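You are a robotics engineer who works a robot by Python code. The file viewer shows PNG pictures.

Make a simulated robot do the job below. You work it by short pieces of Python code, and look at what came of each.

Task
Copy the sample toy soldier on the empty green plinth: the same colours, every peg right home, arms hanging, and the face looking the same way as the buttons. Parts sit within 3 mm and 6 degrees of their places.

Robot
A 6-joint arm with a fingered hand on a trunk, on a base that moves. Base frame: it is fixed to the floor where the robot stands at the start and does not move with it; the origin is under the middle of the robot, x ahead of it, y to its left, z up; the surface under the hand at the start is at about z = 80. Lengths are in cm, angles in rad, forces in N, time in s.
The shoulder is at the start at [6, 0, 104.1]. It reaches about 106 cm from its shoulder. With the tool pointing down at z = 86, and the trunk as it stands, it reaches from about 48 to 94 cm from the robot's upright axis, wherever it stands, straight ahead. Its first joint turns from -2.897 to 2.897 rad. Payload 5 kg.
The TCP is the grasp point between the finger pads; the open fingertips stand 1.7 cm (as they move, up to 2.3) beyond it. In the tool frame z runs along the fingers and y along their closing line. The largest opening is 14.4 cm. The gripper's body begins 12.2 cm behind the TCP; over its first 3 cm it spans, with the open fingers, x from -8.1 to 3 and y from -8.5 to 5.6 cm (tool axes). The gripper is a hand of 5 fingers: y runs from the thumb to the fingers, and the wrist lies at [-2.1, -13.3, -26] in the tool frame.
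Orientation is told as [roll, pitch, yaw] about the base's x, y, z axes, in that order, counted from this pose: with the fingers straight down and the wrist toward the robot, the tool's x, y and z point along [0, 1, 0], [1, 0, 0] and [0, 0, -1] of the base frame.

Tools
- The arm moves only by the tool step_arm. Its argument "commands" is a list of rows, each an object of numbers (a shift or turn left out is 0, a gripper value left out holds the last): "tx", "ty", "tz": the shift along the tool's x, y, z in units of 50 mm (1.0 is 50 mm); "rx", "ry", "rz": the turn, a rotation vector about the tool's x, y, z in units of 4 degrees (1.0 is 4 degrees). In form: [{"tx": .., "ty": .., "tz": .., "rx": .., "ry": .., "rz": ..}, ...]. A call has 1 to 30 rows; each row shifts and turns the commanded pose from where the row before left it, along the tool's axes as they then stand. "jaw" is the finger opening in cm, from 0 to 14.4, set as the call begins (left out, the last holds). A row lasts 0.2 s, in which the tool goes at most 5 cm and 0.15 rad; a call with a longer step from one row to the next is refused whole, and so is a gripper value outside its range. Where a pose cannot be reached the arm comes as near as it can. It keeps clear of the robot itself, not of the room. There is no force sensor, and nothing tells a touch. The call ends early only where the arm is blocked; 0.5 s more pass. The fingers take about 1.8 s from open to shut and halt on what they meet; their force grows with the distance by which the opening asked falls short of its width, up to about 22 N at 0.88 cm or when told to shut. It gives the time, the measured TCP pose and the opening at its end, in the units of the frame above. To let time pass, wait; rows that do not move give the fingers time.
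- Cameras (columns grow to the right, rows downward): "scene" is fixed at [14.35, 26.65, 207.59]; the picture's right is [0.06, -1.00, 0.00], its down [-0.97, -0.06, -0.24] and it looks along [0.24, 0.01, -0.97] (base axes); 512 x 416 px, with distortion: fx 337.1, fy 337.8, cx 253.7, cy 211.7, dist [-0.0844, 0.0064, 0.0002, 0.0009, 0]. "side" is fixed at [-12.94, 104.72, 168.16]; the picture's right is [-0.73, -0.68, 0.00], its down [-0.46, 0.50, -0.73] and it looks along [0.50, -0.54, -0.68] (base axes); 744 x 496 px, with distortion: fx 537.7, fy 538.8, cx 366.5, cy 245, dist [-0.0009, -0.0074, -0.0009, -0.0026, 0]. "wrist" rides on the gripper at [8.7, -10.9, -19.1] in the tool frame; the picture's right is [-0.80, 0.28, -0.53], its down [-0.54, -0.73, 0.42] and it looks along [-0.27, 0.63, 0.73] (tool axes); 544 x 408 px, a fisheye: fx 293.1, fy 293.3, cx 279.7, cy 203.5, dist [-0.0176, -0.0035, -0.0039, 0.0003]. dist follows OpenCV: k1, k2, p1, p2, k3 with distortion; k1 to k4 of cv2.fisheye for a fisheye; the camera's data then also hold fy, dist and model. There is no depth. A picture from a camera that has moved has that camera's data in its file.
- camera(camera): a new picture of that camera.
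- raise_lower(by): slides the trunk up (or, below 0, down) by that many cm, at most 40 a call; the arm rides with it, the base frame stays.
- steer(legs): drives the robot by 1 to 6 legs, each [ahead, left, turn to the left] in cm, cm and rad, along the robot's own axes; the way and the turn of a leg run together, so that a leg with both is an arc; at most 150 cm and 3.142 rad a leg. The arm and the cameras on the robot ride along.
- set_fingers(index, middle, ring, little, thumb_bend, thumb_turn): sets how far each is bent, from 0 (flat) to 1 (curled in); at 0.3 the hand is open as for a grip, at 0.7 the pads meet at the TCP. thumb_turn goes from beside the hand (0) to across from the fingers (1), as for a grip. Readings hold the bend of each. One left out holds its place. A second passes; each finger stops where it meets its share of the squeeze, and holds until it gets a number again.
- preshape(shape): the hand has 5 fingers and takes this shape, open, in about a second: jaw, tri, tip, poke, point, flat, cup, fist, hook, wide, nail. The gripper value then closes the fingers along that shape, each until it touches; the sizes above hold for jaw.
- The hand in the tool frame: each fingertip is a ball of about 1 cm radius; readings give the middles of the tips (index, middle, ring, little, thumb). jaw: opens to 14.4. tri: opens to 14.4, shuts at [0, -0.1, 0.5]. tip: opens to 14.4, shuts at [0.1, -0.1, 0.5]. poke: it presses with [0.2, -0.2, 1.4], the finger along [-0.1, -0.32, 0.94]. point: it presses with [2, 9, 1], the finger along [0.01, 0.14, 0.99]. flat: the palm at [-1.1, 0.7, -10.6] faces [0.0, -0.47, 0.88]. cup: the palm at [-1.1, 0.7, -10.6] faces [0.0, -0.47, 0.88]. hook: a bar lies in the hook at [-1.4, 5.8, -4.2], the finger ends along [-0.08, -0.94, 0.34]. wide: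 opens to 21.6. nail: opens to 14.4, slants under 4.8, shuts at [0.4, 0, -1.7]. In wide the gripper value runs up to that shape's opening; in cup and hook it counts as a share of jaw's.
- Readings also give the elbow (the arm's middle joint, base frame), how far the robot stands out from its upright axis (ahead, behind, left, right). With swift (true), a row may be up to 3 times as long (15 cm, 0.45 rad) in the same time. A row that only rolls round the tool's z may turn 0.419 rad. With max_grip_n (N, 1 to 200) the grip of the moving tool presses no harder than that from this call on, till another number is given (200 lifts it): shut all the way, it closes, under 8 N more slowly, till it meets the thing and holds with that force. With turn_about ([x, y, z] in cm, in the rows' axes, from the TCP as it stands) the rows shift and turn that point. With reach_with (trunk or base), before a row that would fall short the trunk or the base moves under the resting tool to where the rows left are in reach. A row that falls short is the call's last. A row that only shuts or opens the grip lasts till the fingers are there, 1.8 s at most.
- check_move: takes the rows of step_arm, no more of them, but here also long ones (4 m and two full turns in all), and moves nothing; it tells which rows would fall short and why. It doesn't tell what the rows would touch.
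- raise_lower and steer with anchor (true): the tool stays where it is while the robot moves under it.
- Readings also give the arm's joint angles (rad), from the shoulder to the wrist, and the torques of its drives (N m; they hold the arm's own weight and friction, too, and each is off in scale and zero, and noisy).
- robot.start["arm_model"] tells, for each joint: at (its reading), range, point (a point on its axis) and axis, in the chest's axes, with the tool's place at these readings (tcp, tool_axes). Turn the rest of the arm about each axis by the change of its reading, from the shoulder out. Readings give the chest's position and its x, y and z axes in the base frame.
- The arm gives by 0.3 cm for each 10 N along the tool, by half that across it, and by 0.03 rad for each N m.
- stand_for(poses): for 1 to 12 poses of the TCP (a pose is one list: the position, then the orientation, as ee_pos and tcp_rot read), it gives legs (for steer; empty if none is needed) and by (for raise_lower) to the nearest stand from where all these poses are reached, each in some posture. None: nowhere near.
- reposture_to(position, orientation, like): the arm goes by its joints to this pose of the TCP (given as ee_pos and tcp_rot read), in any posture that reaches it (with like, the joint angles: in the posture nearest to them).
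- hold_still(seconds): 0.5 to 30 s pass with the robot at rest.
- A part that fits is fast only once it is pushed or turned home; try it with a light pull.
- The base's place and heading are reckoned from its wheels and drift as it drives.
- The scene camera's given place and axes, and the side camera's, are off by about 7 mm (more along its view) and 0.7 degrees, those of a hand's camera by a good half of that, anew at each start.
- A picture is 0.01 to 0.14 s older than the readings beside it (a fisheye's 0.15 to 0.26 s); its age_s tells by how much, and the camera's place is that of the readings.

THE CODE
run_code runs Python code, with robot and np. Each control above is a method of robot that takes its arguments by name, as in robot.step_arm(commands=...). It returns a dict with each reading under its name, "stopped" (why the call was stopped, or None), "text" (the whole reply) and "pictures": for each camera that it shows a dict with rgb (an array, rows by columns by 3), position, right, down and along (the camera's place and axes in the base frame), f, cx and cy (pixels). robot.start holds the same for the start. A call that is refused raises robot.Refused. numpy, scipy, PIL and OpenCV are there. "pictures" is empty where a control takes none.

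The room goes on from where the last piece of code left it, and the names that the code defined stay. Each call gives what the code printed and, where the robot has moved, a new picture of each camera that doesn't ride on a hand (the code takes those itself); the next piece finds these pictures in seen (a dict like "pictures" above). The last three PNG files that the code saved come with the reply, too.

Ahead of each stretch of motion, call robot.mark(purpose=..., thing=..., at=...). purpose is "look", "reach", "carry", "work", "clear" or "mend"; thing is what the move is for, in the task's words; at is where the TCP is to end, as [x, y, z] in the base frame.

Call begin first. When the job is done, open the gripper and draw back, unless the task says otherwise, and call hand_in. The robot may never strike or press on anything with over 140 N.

Request:
begin()

```text
The code runs in /workdir/runs/start0.
time: 0.0
ee_pos: [53.31, 7.63, 109.56]
tcp_rot: [0.001, -0.001, 0.001]
opening: 14.37
shape: jaw
bend: [0.3, 0.3, 0.3, 0.3, 0.3, 0.97]
fingertips: [[0.89, 8.09, 0.45], [-1.6, 8.16, 0.5], [-3.82, 8.38, 0.02], [-6.08, 7.95, -2.62], [0.09, -8.27, 0.33]]
joint angles: [-0.162, -0.3, 0.0, 2.049, -0.374, 0.883, 0.002]
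joint torques: [0.72, -13.52, 0.03, -16.79, -0.29, -2.29, 0.2]
elbow: [-0.63, -1.23, 139.09]
trunk travel left (down, up): [-45.0, 14.0]
robot x, y, heading: [-0.11, -0.23, -0.001]
stands out: [64.1, 31.9, 31.9, 31.9]
chest position: [0.01, 0.08, 104.19]
chest axes: [[1.0, 0.0, -0.0004], [0.0, 1.0, -0.0005], [0.0004, 0.0005, 1.0]]
at 0 s; pictures: scene, side
```

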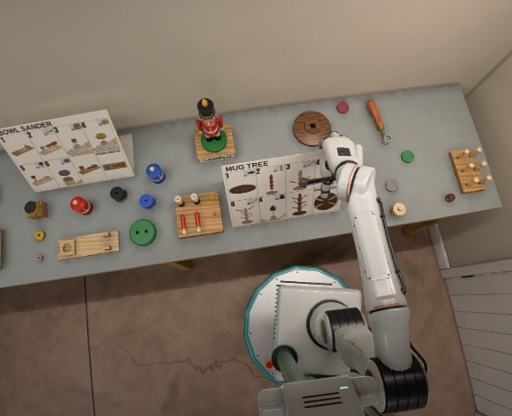

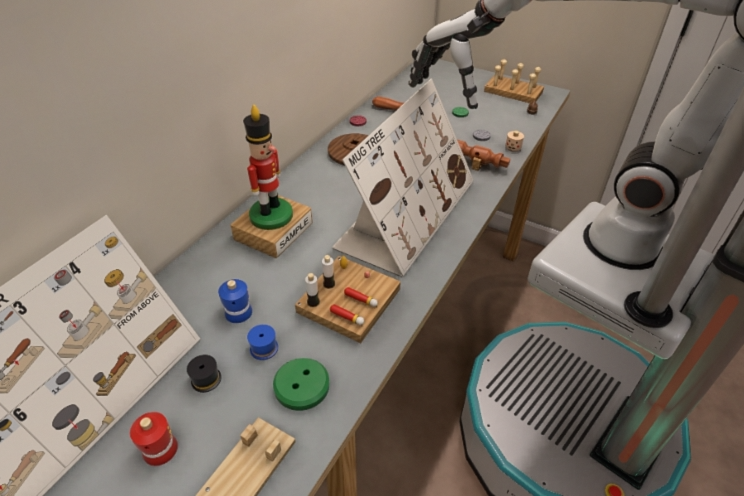

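```python
import cv2, json
from PIL import Image
s=robot.start
print(s.keys())
for k,v in s.items():
    if k not in('pictures',): print(k, v)
for k,p in s['pictures'].items():
    print(k,{a:(b if a!='rgb' else b.shape) for a,b in p.items()})
def save(name,rgb,box=None,sc=1):
    im=Image.fromarray(rgb)
    if box: im=im.crop(box)
    im=im.resize((int(im.width*sc),int(im.height*sc)),Image.LANCZOS)
    im.save(name)
save('a.png',s['pictures']['scene']['rgb'],(0,80,260,290),5)
save('b.png',s['pictures']['side']['rgb'],(110,80,430,496),3.5)
save('c.png',s['pictures']['scene']['rgb'],(260,70,512,260),5)
```

```text
dict_keys(['stopped', 'text', 'time', 'ee_pos', 'tcp_rot', 'opening', 'shape', 'bend', 'fingertips', 'joint angles', 'joint torques', 'elbow', 'trunk travel left (down, up)', 'robot x, y, heading', 'stands out', 'chest position', 'chest axes', 'pictures', 'arm_model'])
stopped None
text time: 0.0
ee_pos: [53.31, 7.63, 109.56]
tcp_rot: [0.001, -0.001, 0.001]
opening: 14.37
shape: jaw
bend: [0.3, 0.3, 0.3, 0.3, 0.3, 0.97]
fingertips: [[0.89, 8.09, 0.45], [-1.6, 8.16, 0.5], [-3.82, 8.38, 0.02], [-6.08, 7.95, -2.62], [0.09, -8.27, 0.33]]
joint angles: [-0.162, -0.3, 0.0, 2.049, -0.374, 0.883, 0.002]
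joint torques: [0.72, -13.52, 0.03, -16.79, -0.29, -2.29, 0.2]
elbow: [-0.63, -1.23, 139.09]
trunk travel left (down, up): [-45.0, 14.0]
robot x, y, heading: [-0.11, -0.23, -0.001]
stands out: [64.1, 31.9, 31.9, 31.9]
chest position: [0.01, 0.08, 104.19]
chest axes: [[1.0, 0.0, -0.0004], [0.0, 1.0, -0.0005], [0.0004, 0.0005, 1.0]]
time 0.0
ee_pos [53.31, 7.63, 109.56]
tcp_rot [0.001, -0.001, 0.001]
opening 14.37
shape jaw
bend [0.3, 0.3, 0.3, 0.3, 0.3, 0.97]
fingertips [[0.89, 8.09, 0.45], [-1.6, 8.16, 0.5], [-3.82, 8.38, 0.02], [-6.08, 7.95, -2.62], [0.09, -8.27, 0.33]]
joint angles [-0.162, -0.3, 0.0, 2.049, -0.374, 0.883, 0.002]
joint torques [0.72, -13.52, 0.03, -16.79, -0.29, -2.29, 0.2]
elbow [-0.63, -1.23, 139.09]
trunk travel left (down, up) [-45.0, 14.0]
robot x, y, heading [-0.11, -0.23, -0.001]
stands out [64.1, 31.9, 31.9, 31.9]
chest position [0.01, 0.08, 104.19]
chest axes [[1.0, 0.0, -0.0004], [0.0, 1.0, -0.0005], [0.0004, 0.0005, 1.0]]
arm_model {'at': [-0.16249, -0.2995, 0.0, 2.04867, -0.37402, 0.88296, 0.00157], 'range': [[-2.86234, 2.86234], [-1.46608, 2.05949], [0.0, 0.0], [0.03491, 2.56563], [-2.86234, 2.86234], [-2.86234, 2.86234], [-3.00197, 3.00197]], 'point': [[5.97, -0.05, -17.14], [5.96, -0.06, 0.03], [2.87, -0.57, 10.16], [-0.66, -1.16, 34.98], [12.77, 1.04, 36.51], [39.87, 5.49, 31.57], [44.08, 5.49, 25.98]], 'axis': [[0.0004, 0.0005, -1.0], [-0.1618, 0.9868, 0.0005], [0.0, 0.0, 0.0], [-0.1618, 0.9868, 0.0005], [0.9712, 0.1594, -0.177], [0.3, 0.8662, -0.3995], [0.6022, 0.0006, -0.7984]], 'slides': [False, False, False, False, False, False, False], 'tcp': [53.21, 7.64, 5.55], 'tool_axes': [[-0.0001, 1.0, 0.0007], [1.0, 0.0001, 0.0005], [0.0005, 0.0007, -1.0]]}
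scene {'position': array([ 14.35,  26.65, 207.59]), 'right': array([ 0.062 , -0.9981,  0.    ]), 'down': array([-0.9686, -0.0601, -0.2414]), 'along': array([ 0.241 ,  0.015 , -0.9704]), 'f': 337.1, 'cx': 253.7, 'cy': 211.7, 'fy': 337.8, 'dist': array([-0.0844,  0.0064,  0.0002,  0.0009,  0.    ]), 'model': 'radial', 'age_s': 0.092, 'rgb': (416, 512, 3)}
wrist {'position': array([ 42.53,  16.52, 128.76]), 'right': array([ 0.2842, -0.7958,  0.5347]), 'down': array([-0.7259, -0.5429, -0.4222]), 'along': array([ 0.6263, -0.2682, -0.732 ]), 'f': 293.1, 'cx': 279.7, 'cy': 203.5, 'fy': 293.3, 'dist': array([-0.0176, -0.0035, -0.0039,  0.0003]), 'model': 'fisheye', 'age_s': 0.186, 'rgb': (408, 544, 3)}
side {'position': array([-12.94, 104.72, 168.16]), 'right': array([-0.7323, -0.681 ,  0.    ]), 'down': array([-0.4646,  0.4996, -0.7311]), 'along': array([ 0.4979, -0.5354, -0.6823]), 'f': 537.7, 'cx': 366.5, 'cy': 245.0, 'fy': 538.8, 'dist': array([-0.0009, -0.0074, -0.0009, -0.0026,  0.    ]), 'model': 'radial', 'age_s': 0.081, 'rgb': (496, 744, 3)}
at 0 s; pictures: a.png, b.png, c.png
```

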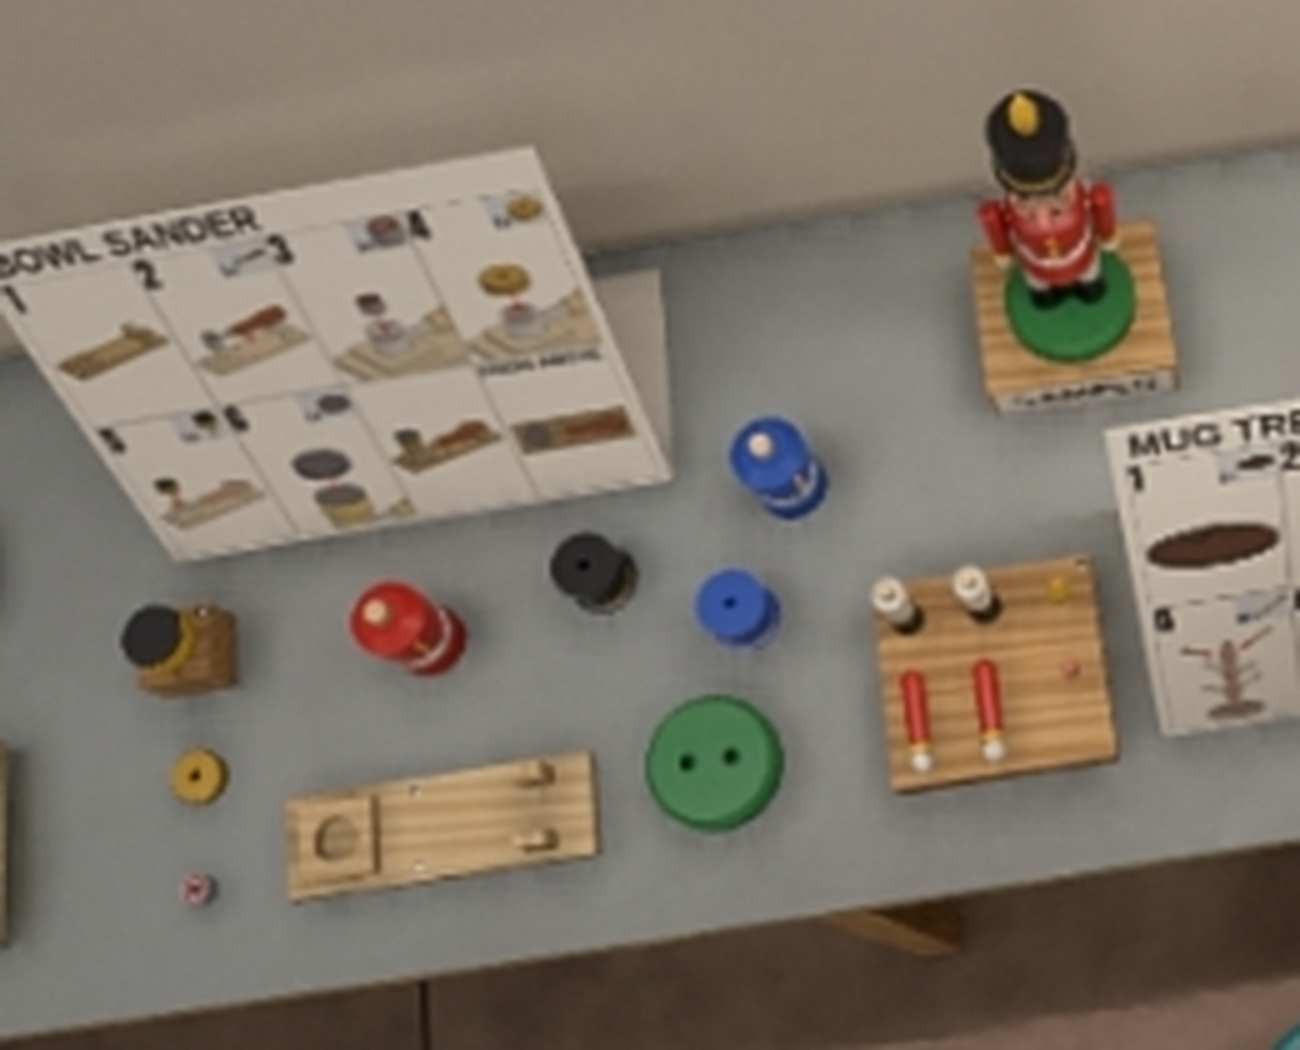

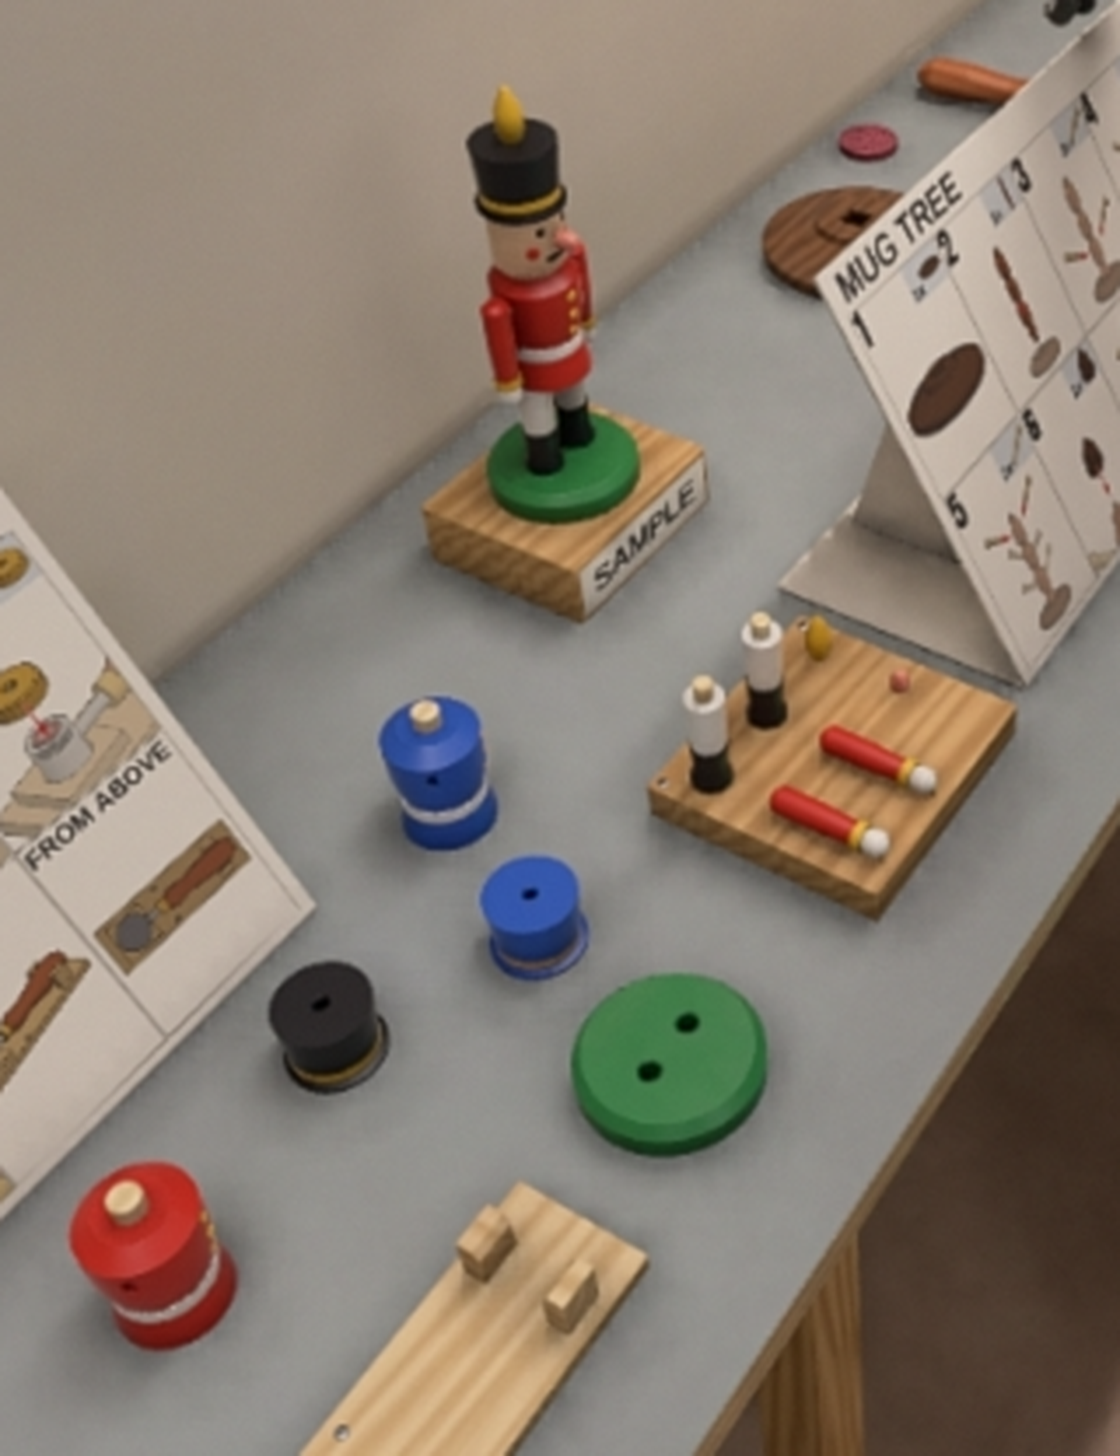

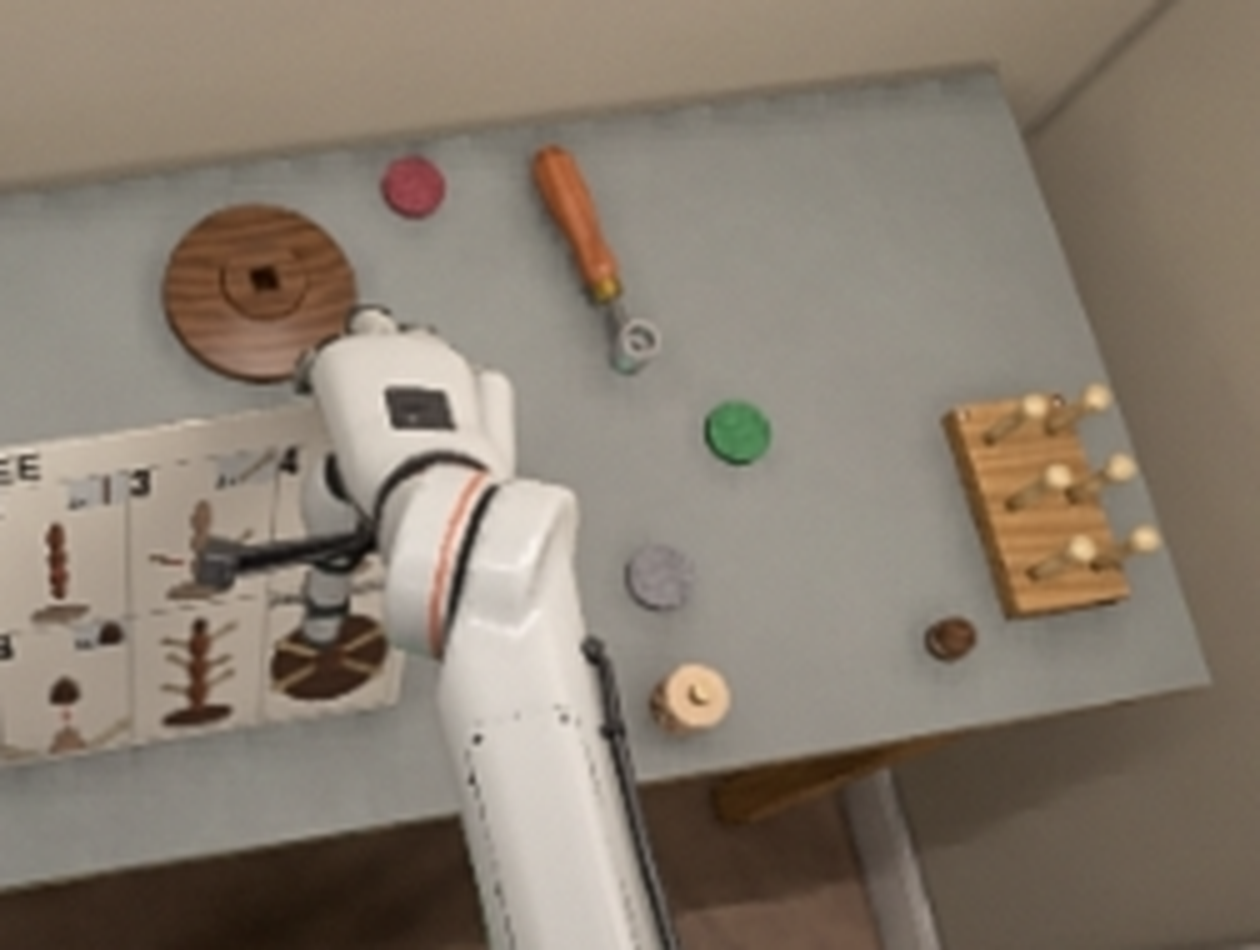

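```python
save('a.png',s['pictures']['side']['rgb'],(215,90,325,260),8)
save('b.png',s['pictures']['side']['rgb'],(430,40,590,190),8)
save('c.png',s['pictures']['wrist']['rgb'],None,2.5)
```

```text
at 0 s; pictures: a.png, b.png, c.png
```

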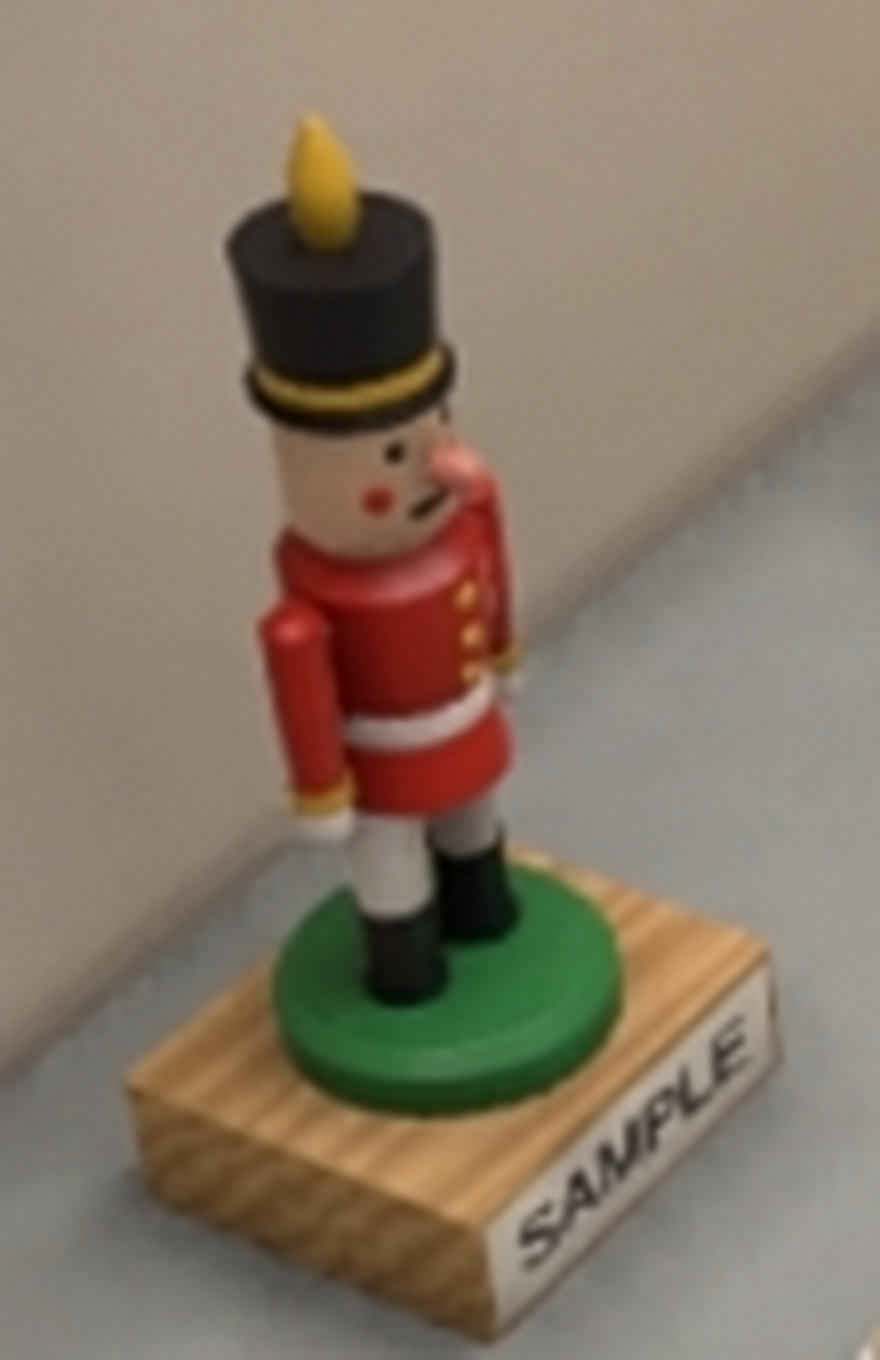

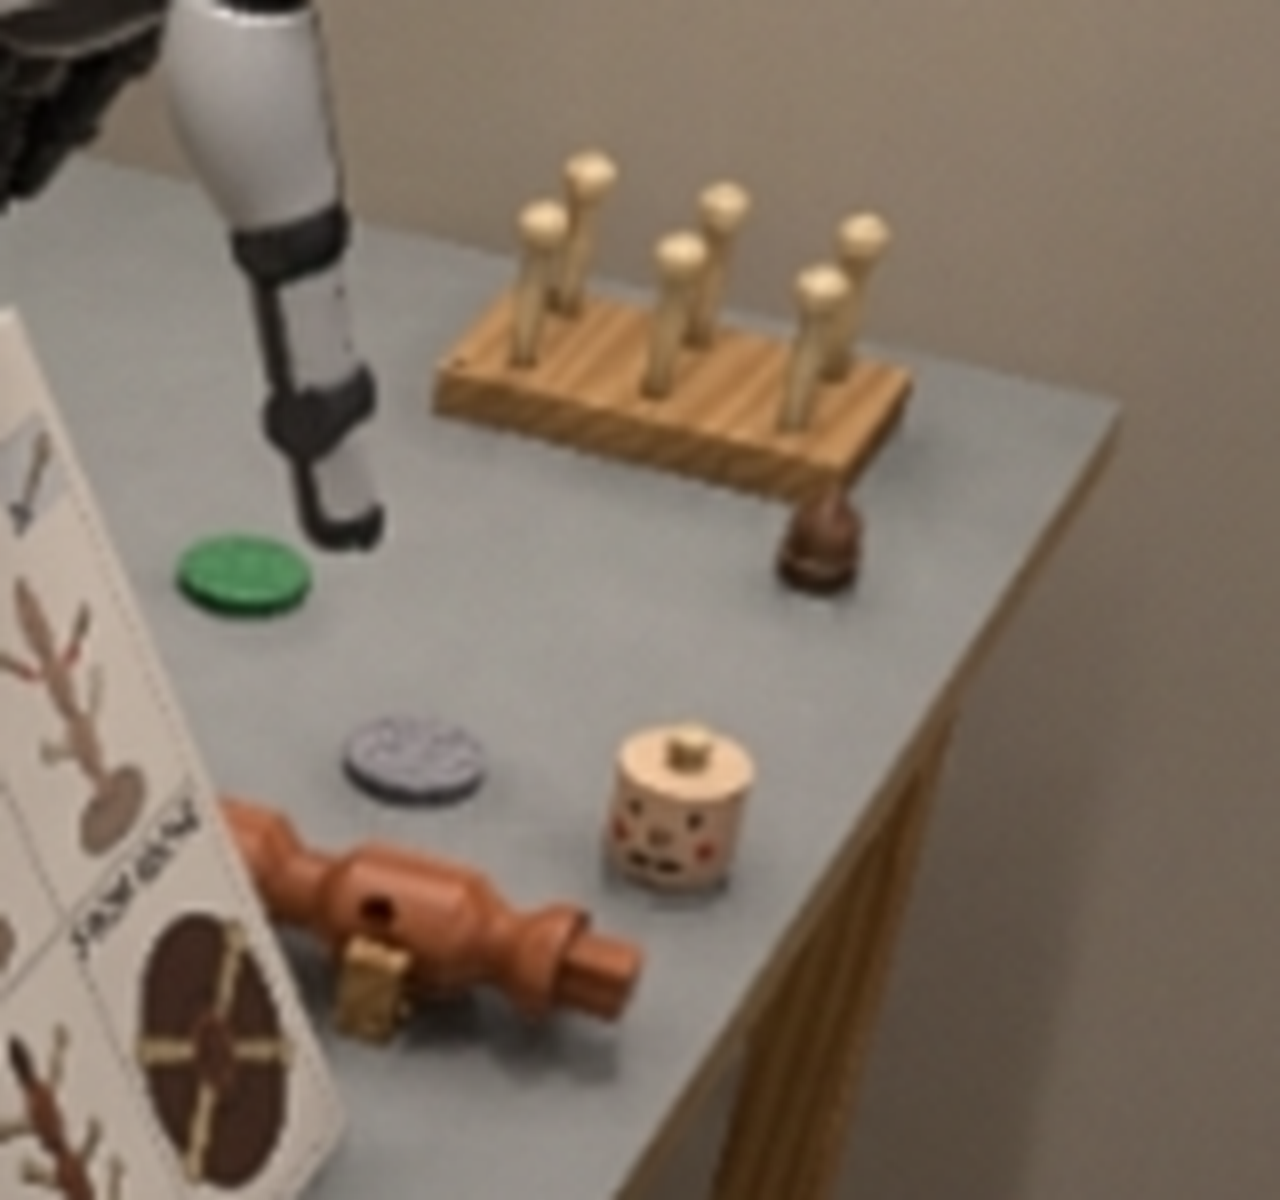

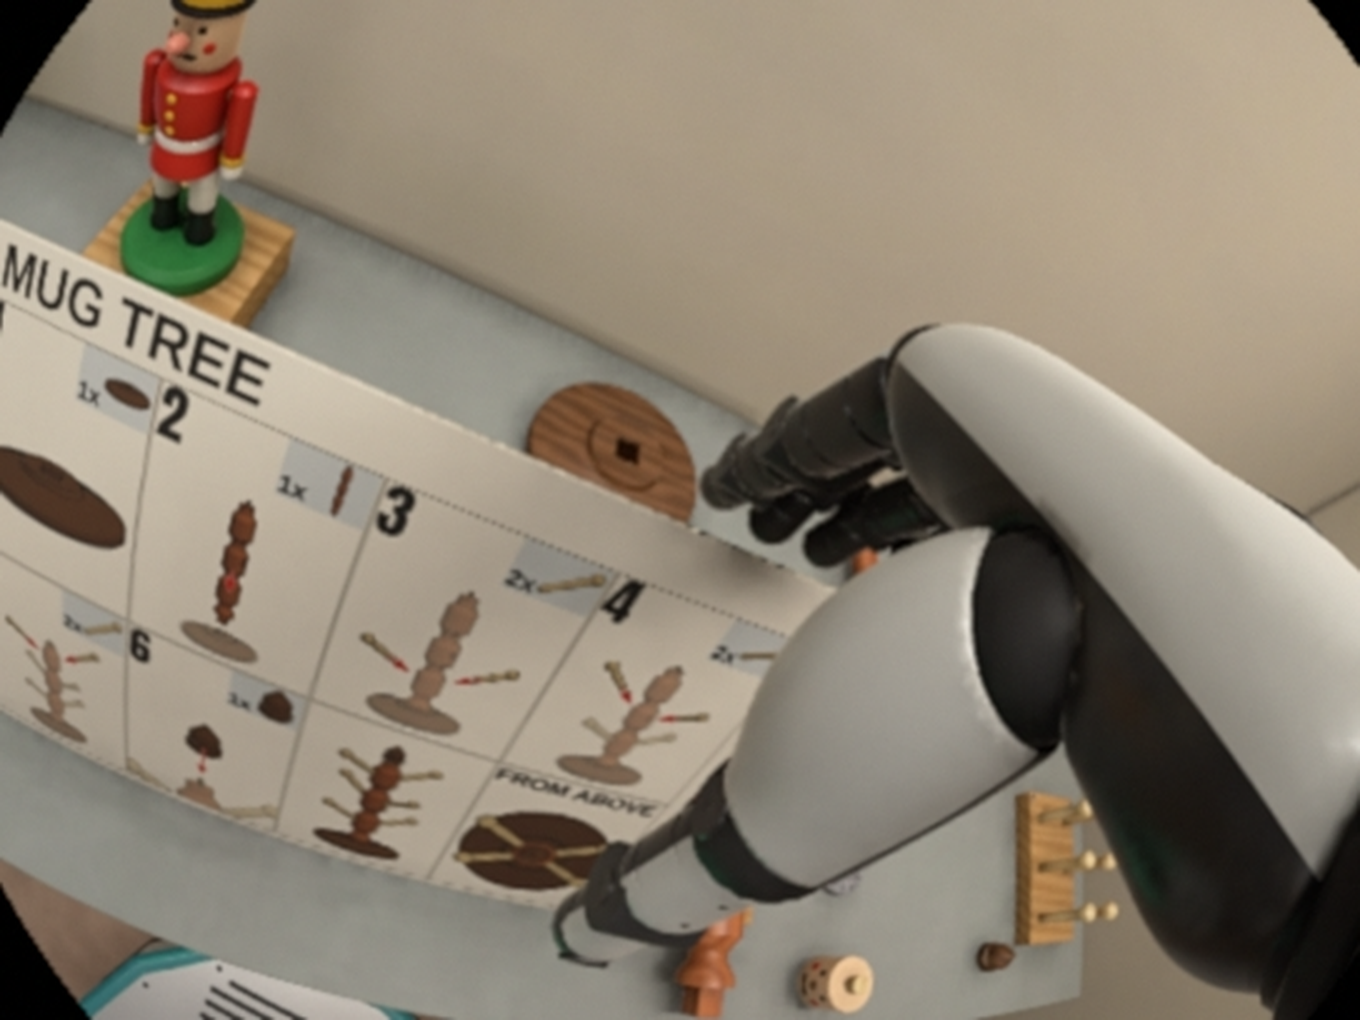

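```python
from scipy.spatial.transform import Rotation as Rot
from scipy.optimize import least_squares
from PIL import ImageDraw
def camR(c): 
    R=np.array([c['right'],c['down'],c['along']],float)
    U,_,Vt=np.linalg.svd(R); return U@Vt
def proj(c,P):
    P=np.atleast_2d(np.asarray(P,float))
    q=(P-np.asarray(c['position']))@camR(c).T
    d=c['dist']
    if c['model']=='fisheye':
        r=np.hypot(q[:,0],q[:,1]); th=np.arctan2(r,q[:,2])
        td=th*(1+d[0]*th**2+d[1]*th**4+d[2]*th**6+d[3]*th**8)
        k=td/np.maximum(r,1e-9); x=q[:,0]*k;y=q[:,1]*k
    else:
        x0=q[:,0]/q[:,2];y0=q[:,1]/q[:,2];r2=x0**2+y0**2
        k=1+d[0]*r2+d[1]*r2**2+d[4]*r2**3
        x=x0*k+2*d[2]*x0*y0+d[3]*(r2+2*x0**2); y=y0*k+d[2]*(r2+2*y0**2)+2*d[3]*x0*y0
    return np.stack([c['f']*x+c['cx'],c['fy']*y+c['cy']],1)
def ray(c,uv):
    x=(uv[0]-c['cx'])/c['f'];y=(uv[1]-c['cy'])/c['fy'];d=c['dist']
    if c['model']=='fisheye':
        td=np.hypot(x,y);th=td
        for _ in range(30): th=td/(1+d[0]*th**2+d[1]*th**4+d[2]*th**6+d[3]*th**8)
        v=np.array([x/max(td,1e-9)*np.sin(th),y/max(td,1e-9)*np.sin(th),np.cos(th)])
    else:
        x0,y0=x,y
        for _ in range(30):
            r2=x0**2+y0**2;k=1+d[0]*r2+d[1]*r2**2+d[4]*r2**3
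            x0,y0=(x-2*d[2]*x0*y0-d[3]*(r2+2*x0**2))/k,(y-d[2]*(r2+2*y0**2)-2*d[3]*x0*y0)/k
        v=np.array([x0,y0,1.]);v/=np.linalg.norm(v)
    return camR(c).T@v
def onz(c,uv,z):
    v=ray(c,uv);p=np.asarray(c['position']);return p+v*(z-p[2])/v[2]
def tri(obs):
    A=np.zeros((3,3));b=np.zeros(3)
    for c,uv in obs:
        v=ray(c,uv);M=np.eye(3)-np.outer(v,v);A+=M;b+=M@np.asarray(c['position'])
    P=np.linalg.solve(A,b)
    r=least_squares(lambda P:np.concatenate([proj(c,P)[0]-uv for c,uv in obs]),P)
    return r.x,r.fun
def zoom(name,rgb,box,sc,step=10,pts=None,lines=None,gamma=1.0):
    # pixel centre (u,v) -> ((u-x0+.5)*sc,(v-y0+.5)*sc)
    if gamma!=1: rgb=(255*(rgb/255.)**gamma).astype(np.uint8)
    im=Image.fromarray(rgb).crop(box);im=im.resize((im.width*sc,im.height*sc),Image.BICUBIC)
    d=ImageDraw.Draw(im);x0,y0,x1,y1=box
    for u in range(-(-x0//step)*step,x1,step):
        X=(u-x0+.5)*sc;d.line([X,0,X,8],fill='cyan');d.text((X+2,8),str(u),fill='cyan')
        for v in range(-(-y0//step)*step,y1,step):
            Y=(v-y0+.5)*sc;d.ellipse([X-1,Y-1,X+1,Y+1],fill='cyan')
    for v in range(-(-y0//step)*step,y1,step):
        Y=(v-y0+.5)*sc;d.line([0,Y,8,Y],fill='cyan');d.text((10,Y-4),str(v),fill='cyan')
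    if pts is not None:
        for u,v in pts:
            X=(u-x0+.5)*sc;Y=(v-y0+.5)*sc;d.line([X-5,Y,X+5,Y],fill='magenta');d.line([X,Y-5,X,Y+5],fill='magenta')
    if lines is not None:
        for L in lines:
            d.line([((u-x0+.5)*sc,(v-y0+.5)*sc) for u,v in L],fill='magenta')
    if name: im.save(name)
    return im
def avgpic(cam,n=8):
    ps=[robot.camera(camera=cam)['pictures'][cam] for _ in range(n)]
    c=dict(ps[-1]);c['rgb']=np.mean([p['rgb'].astype(float) for p in ps],0).round().astype(np.uint8)
    return c
SC0=avgpic('scene');SD0=avgpic('side');W0=avgpic('wrist')
print(robot.camera(camera='side')['text'])
zoom('a.png',SC0['rgb'],(120,180,230,255),12)
zoom('b.png',SD0['rgb'],(265,245,410,420),8)
zoom('c.png',SD0['rgb'],(120,270,290,475),7)
```

```text
taken
at 0 s; pictures: a.png, b.png, c.png
```

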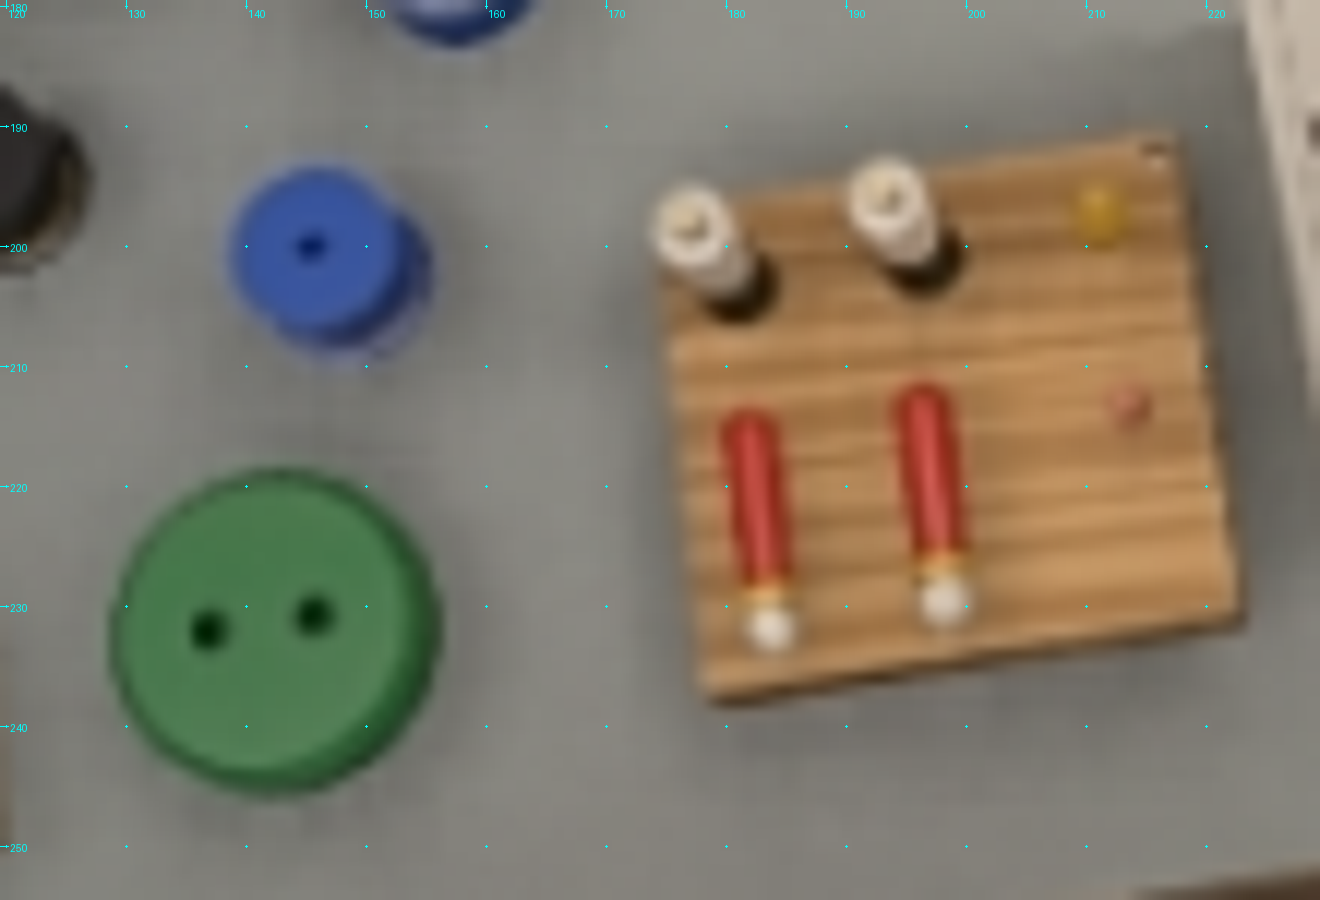

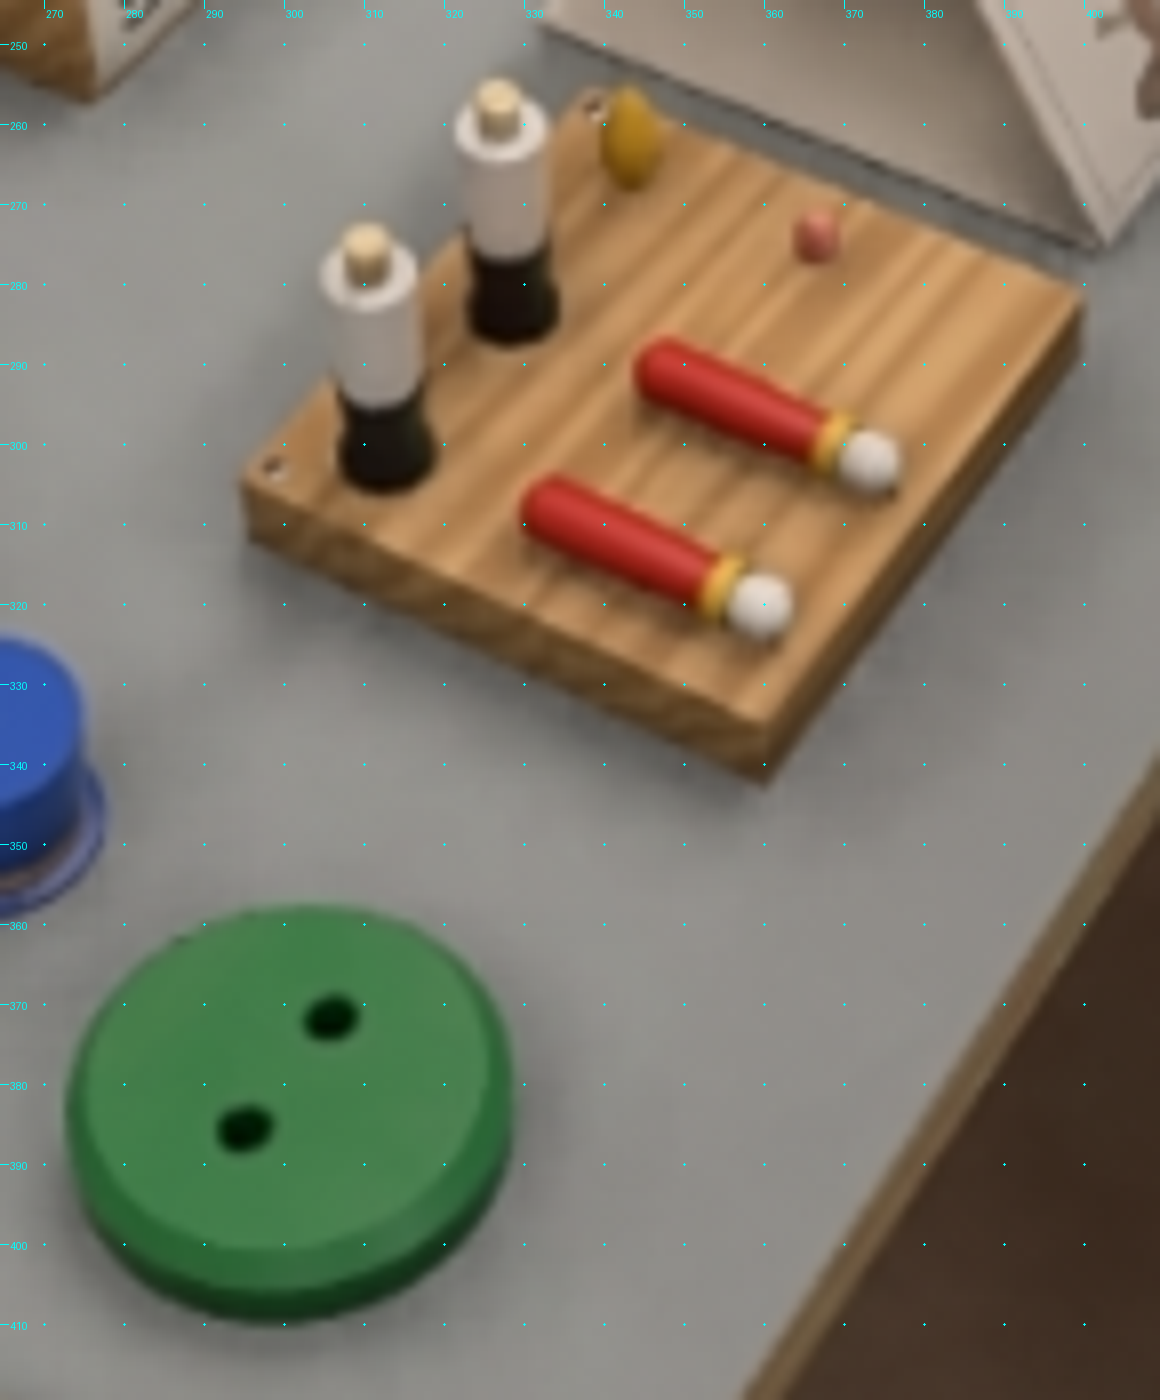

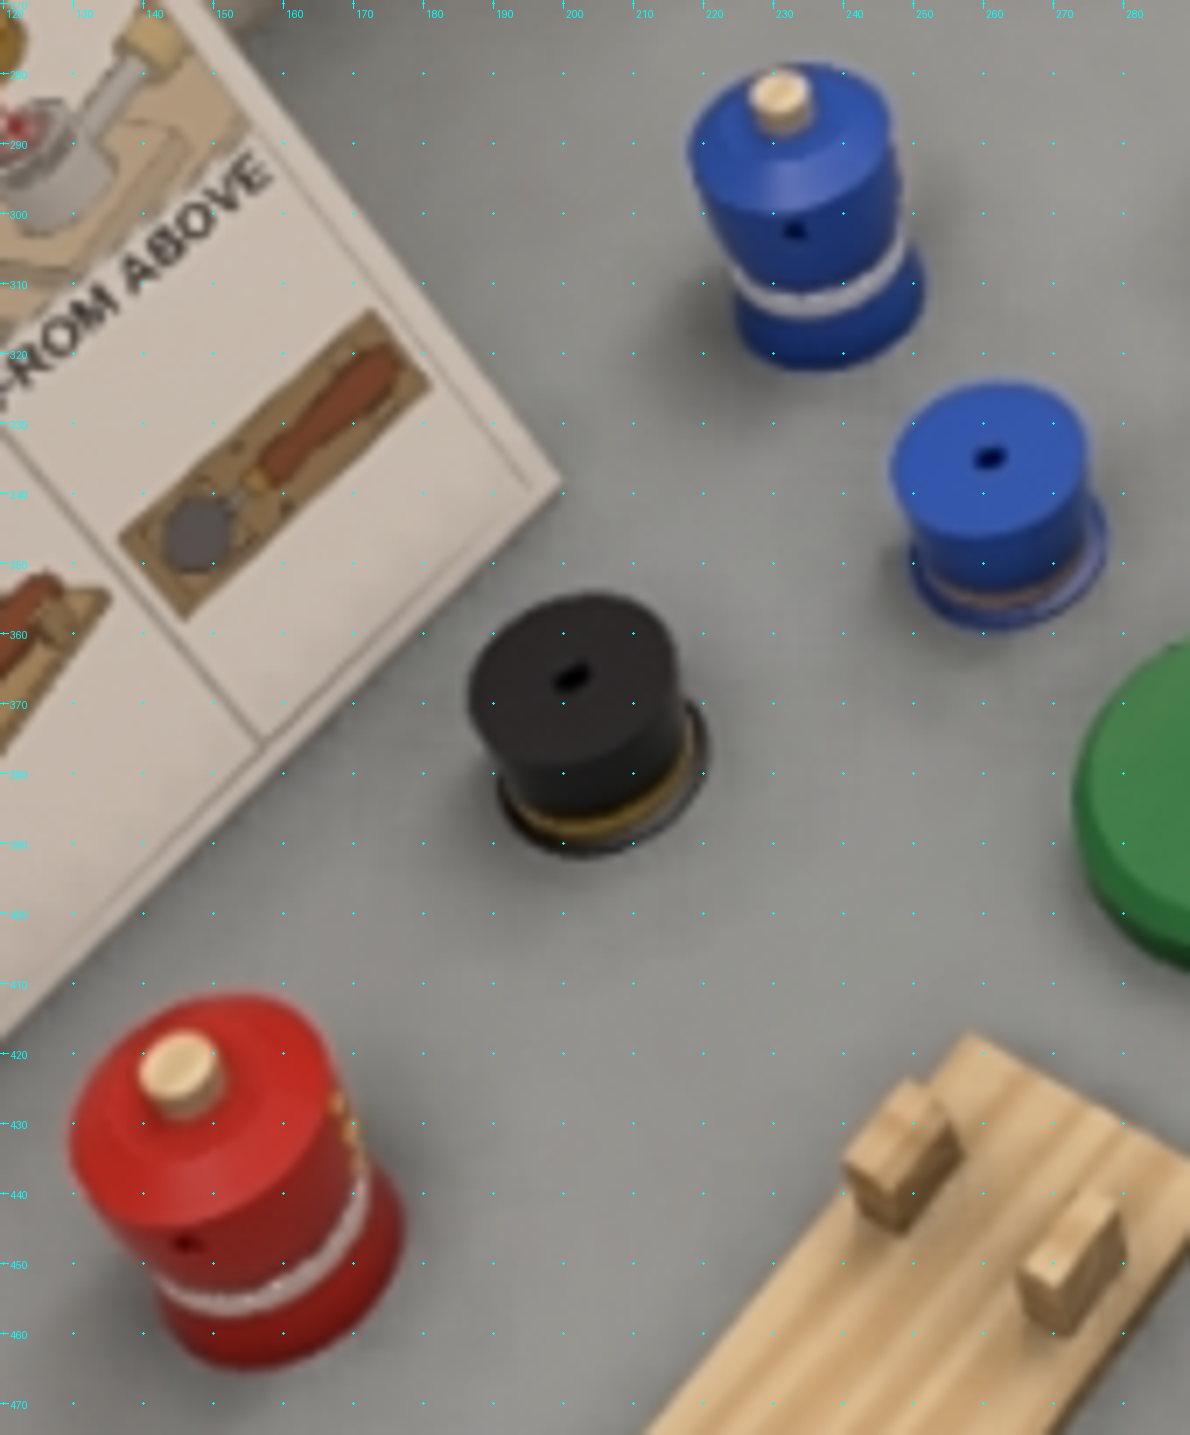

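```python
zoom('a.png',SC0['rgb'],(55,150,175,260),11)
zoom('b.png',SC0['rgb'],(300,90,500,225),7)
zoom('c.png',SD0['rgb'],(320,50,580,185),5)
```

```text
at 0 s; pictures: a.png, b.png, c.png
```

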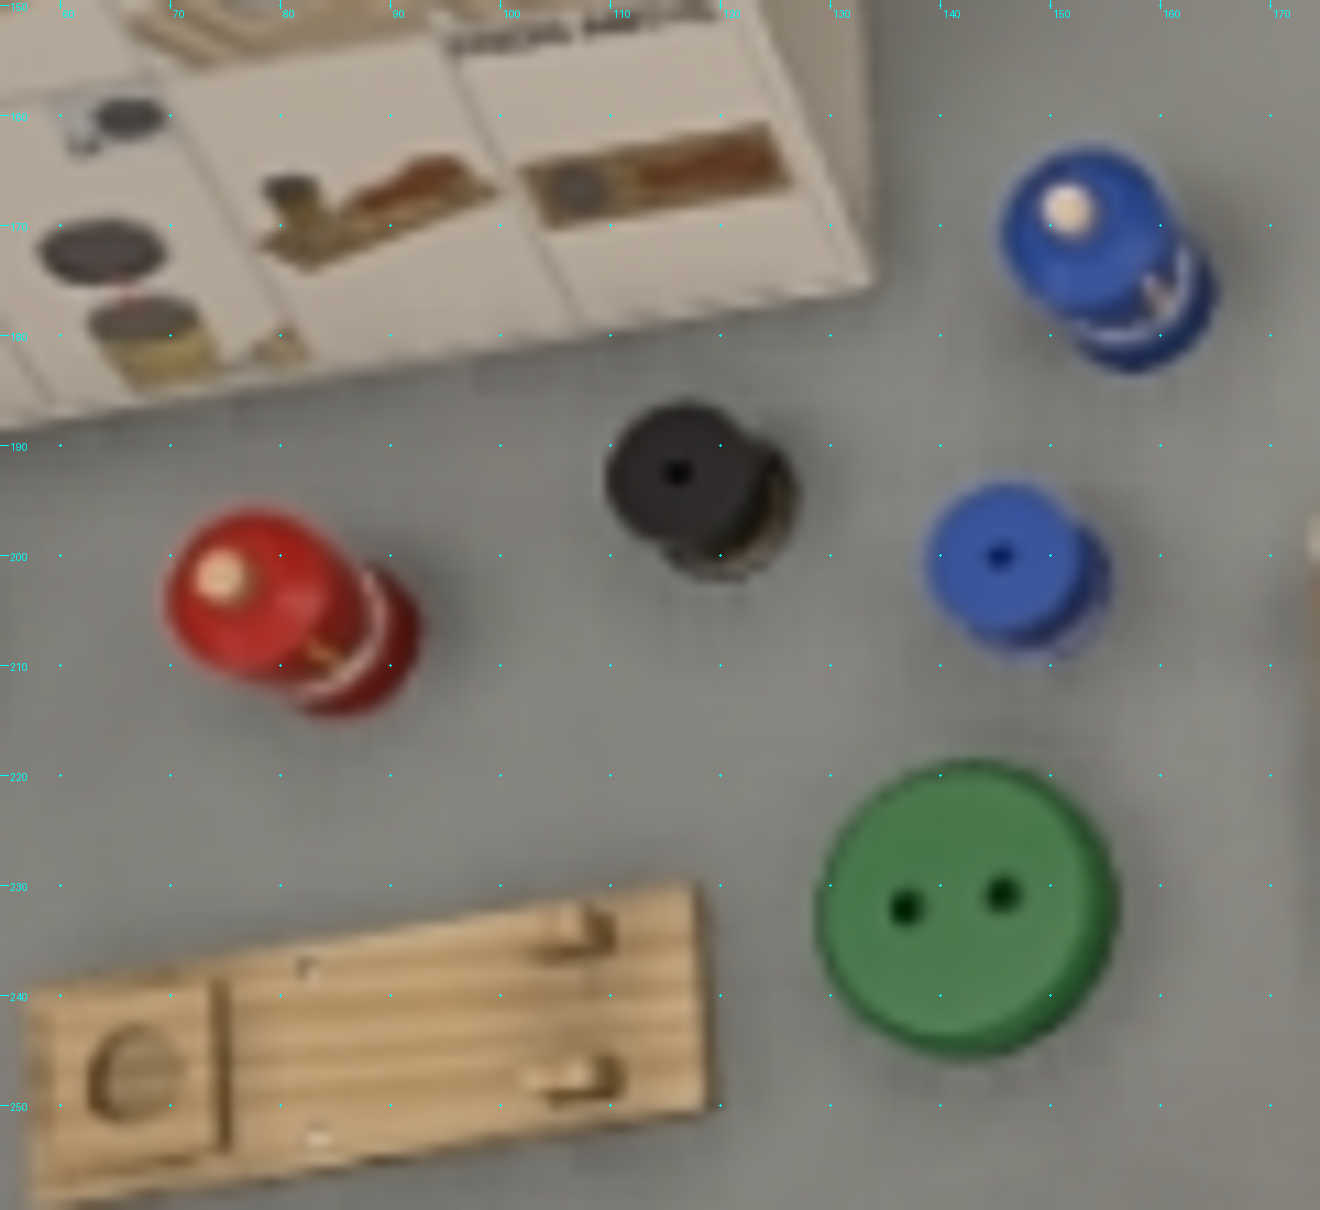

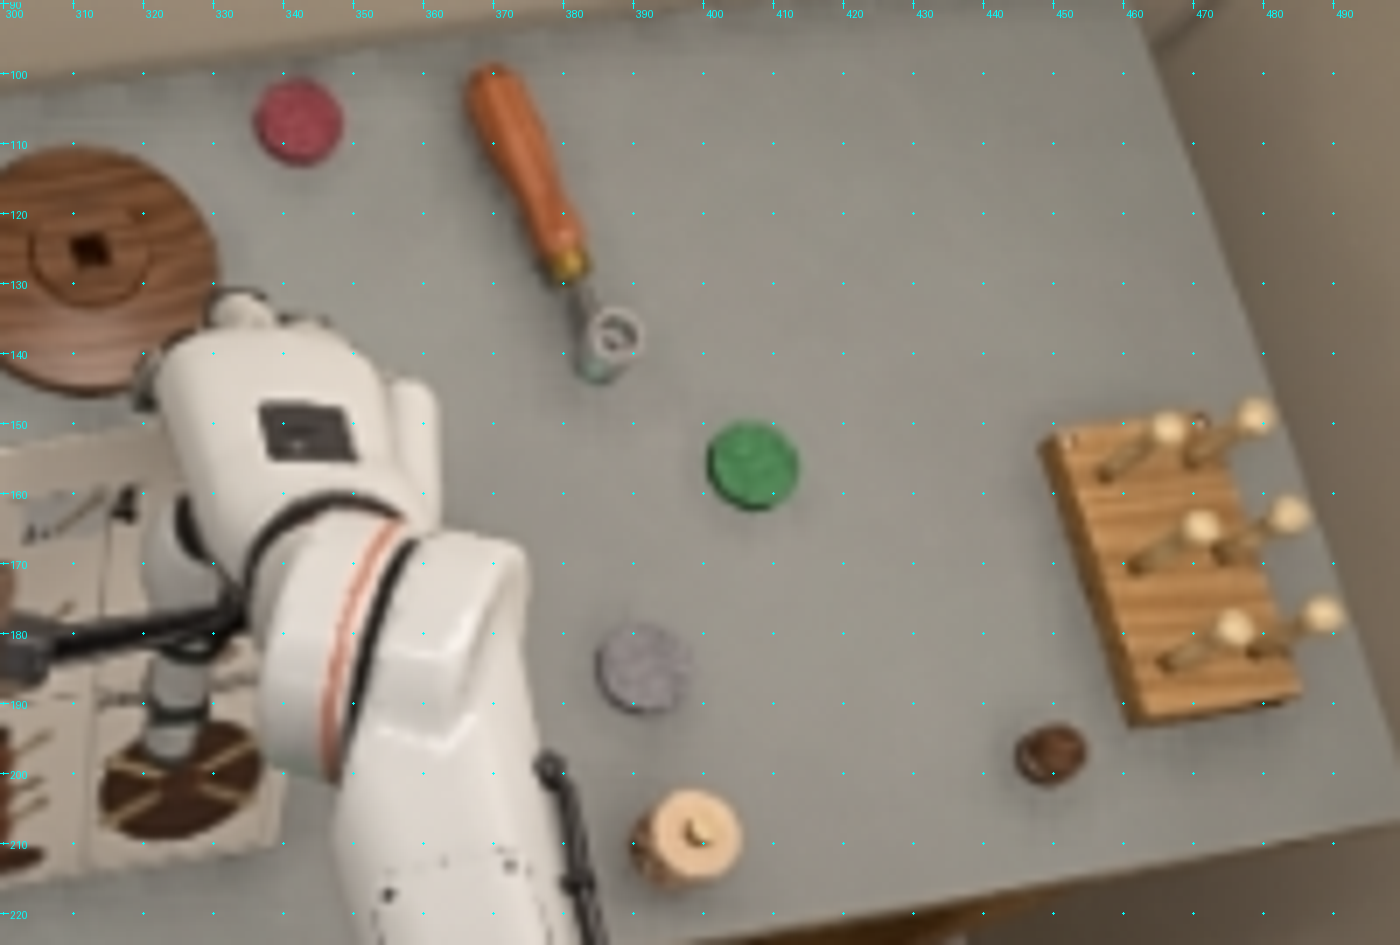

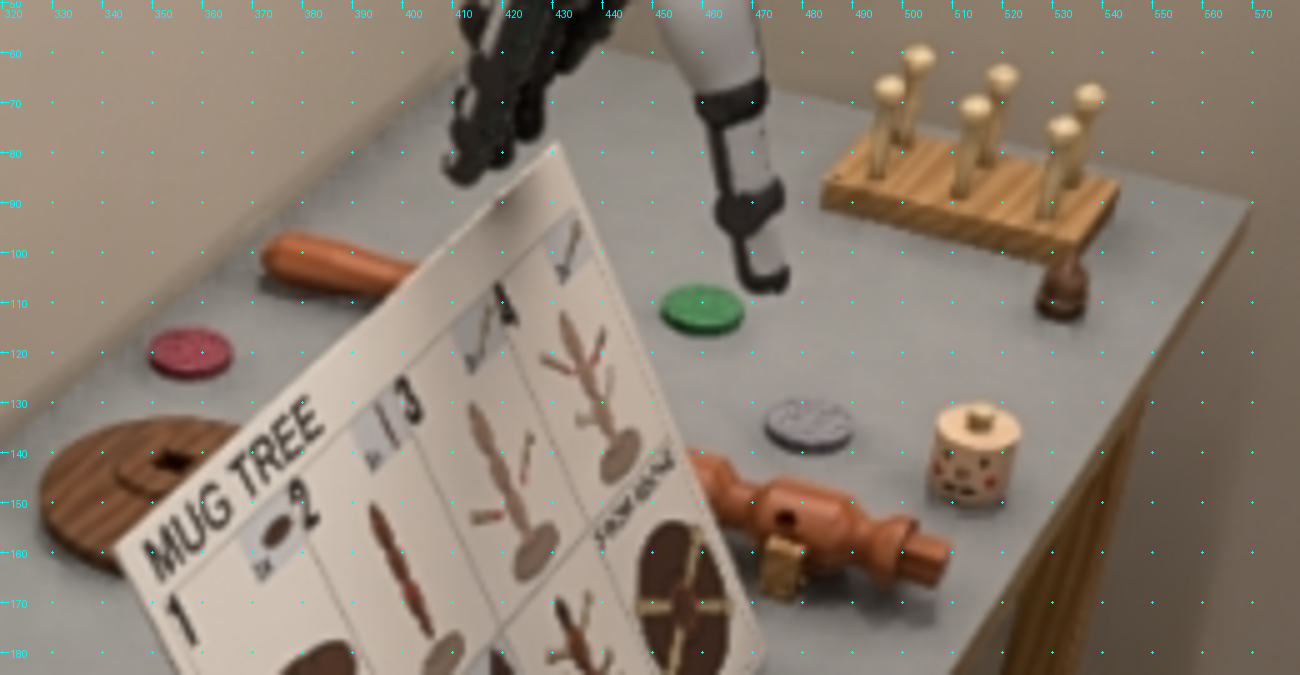

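```python
zoom('a.png',SC0['rgb'],(185,90,250,170),14)
zoom('b.png',W0['rgb'],(20,0,130,140),9)
zoom('c.png',W0['rgb'],(260,305,460,408),7)
```

```text
at 0 s; pictures: a.png, b.png, c.png
```

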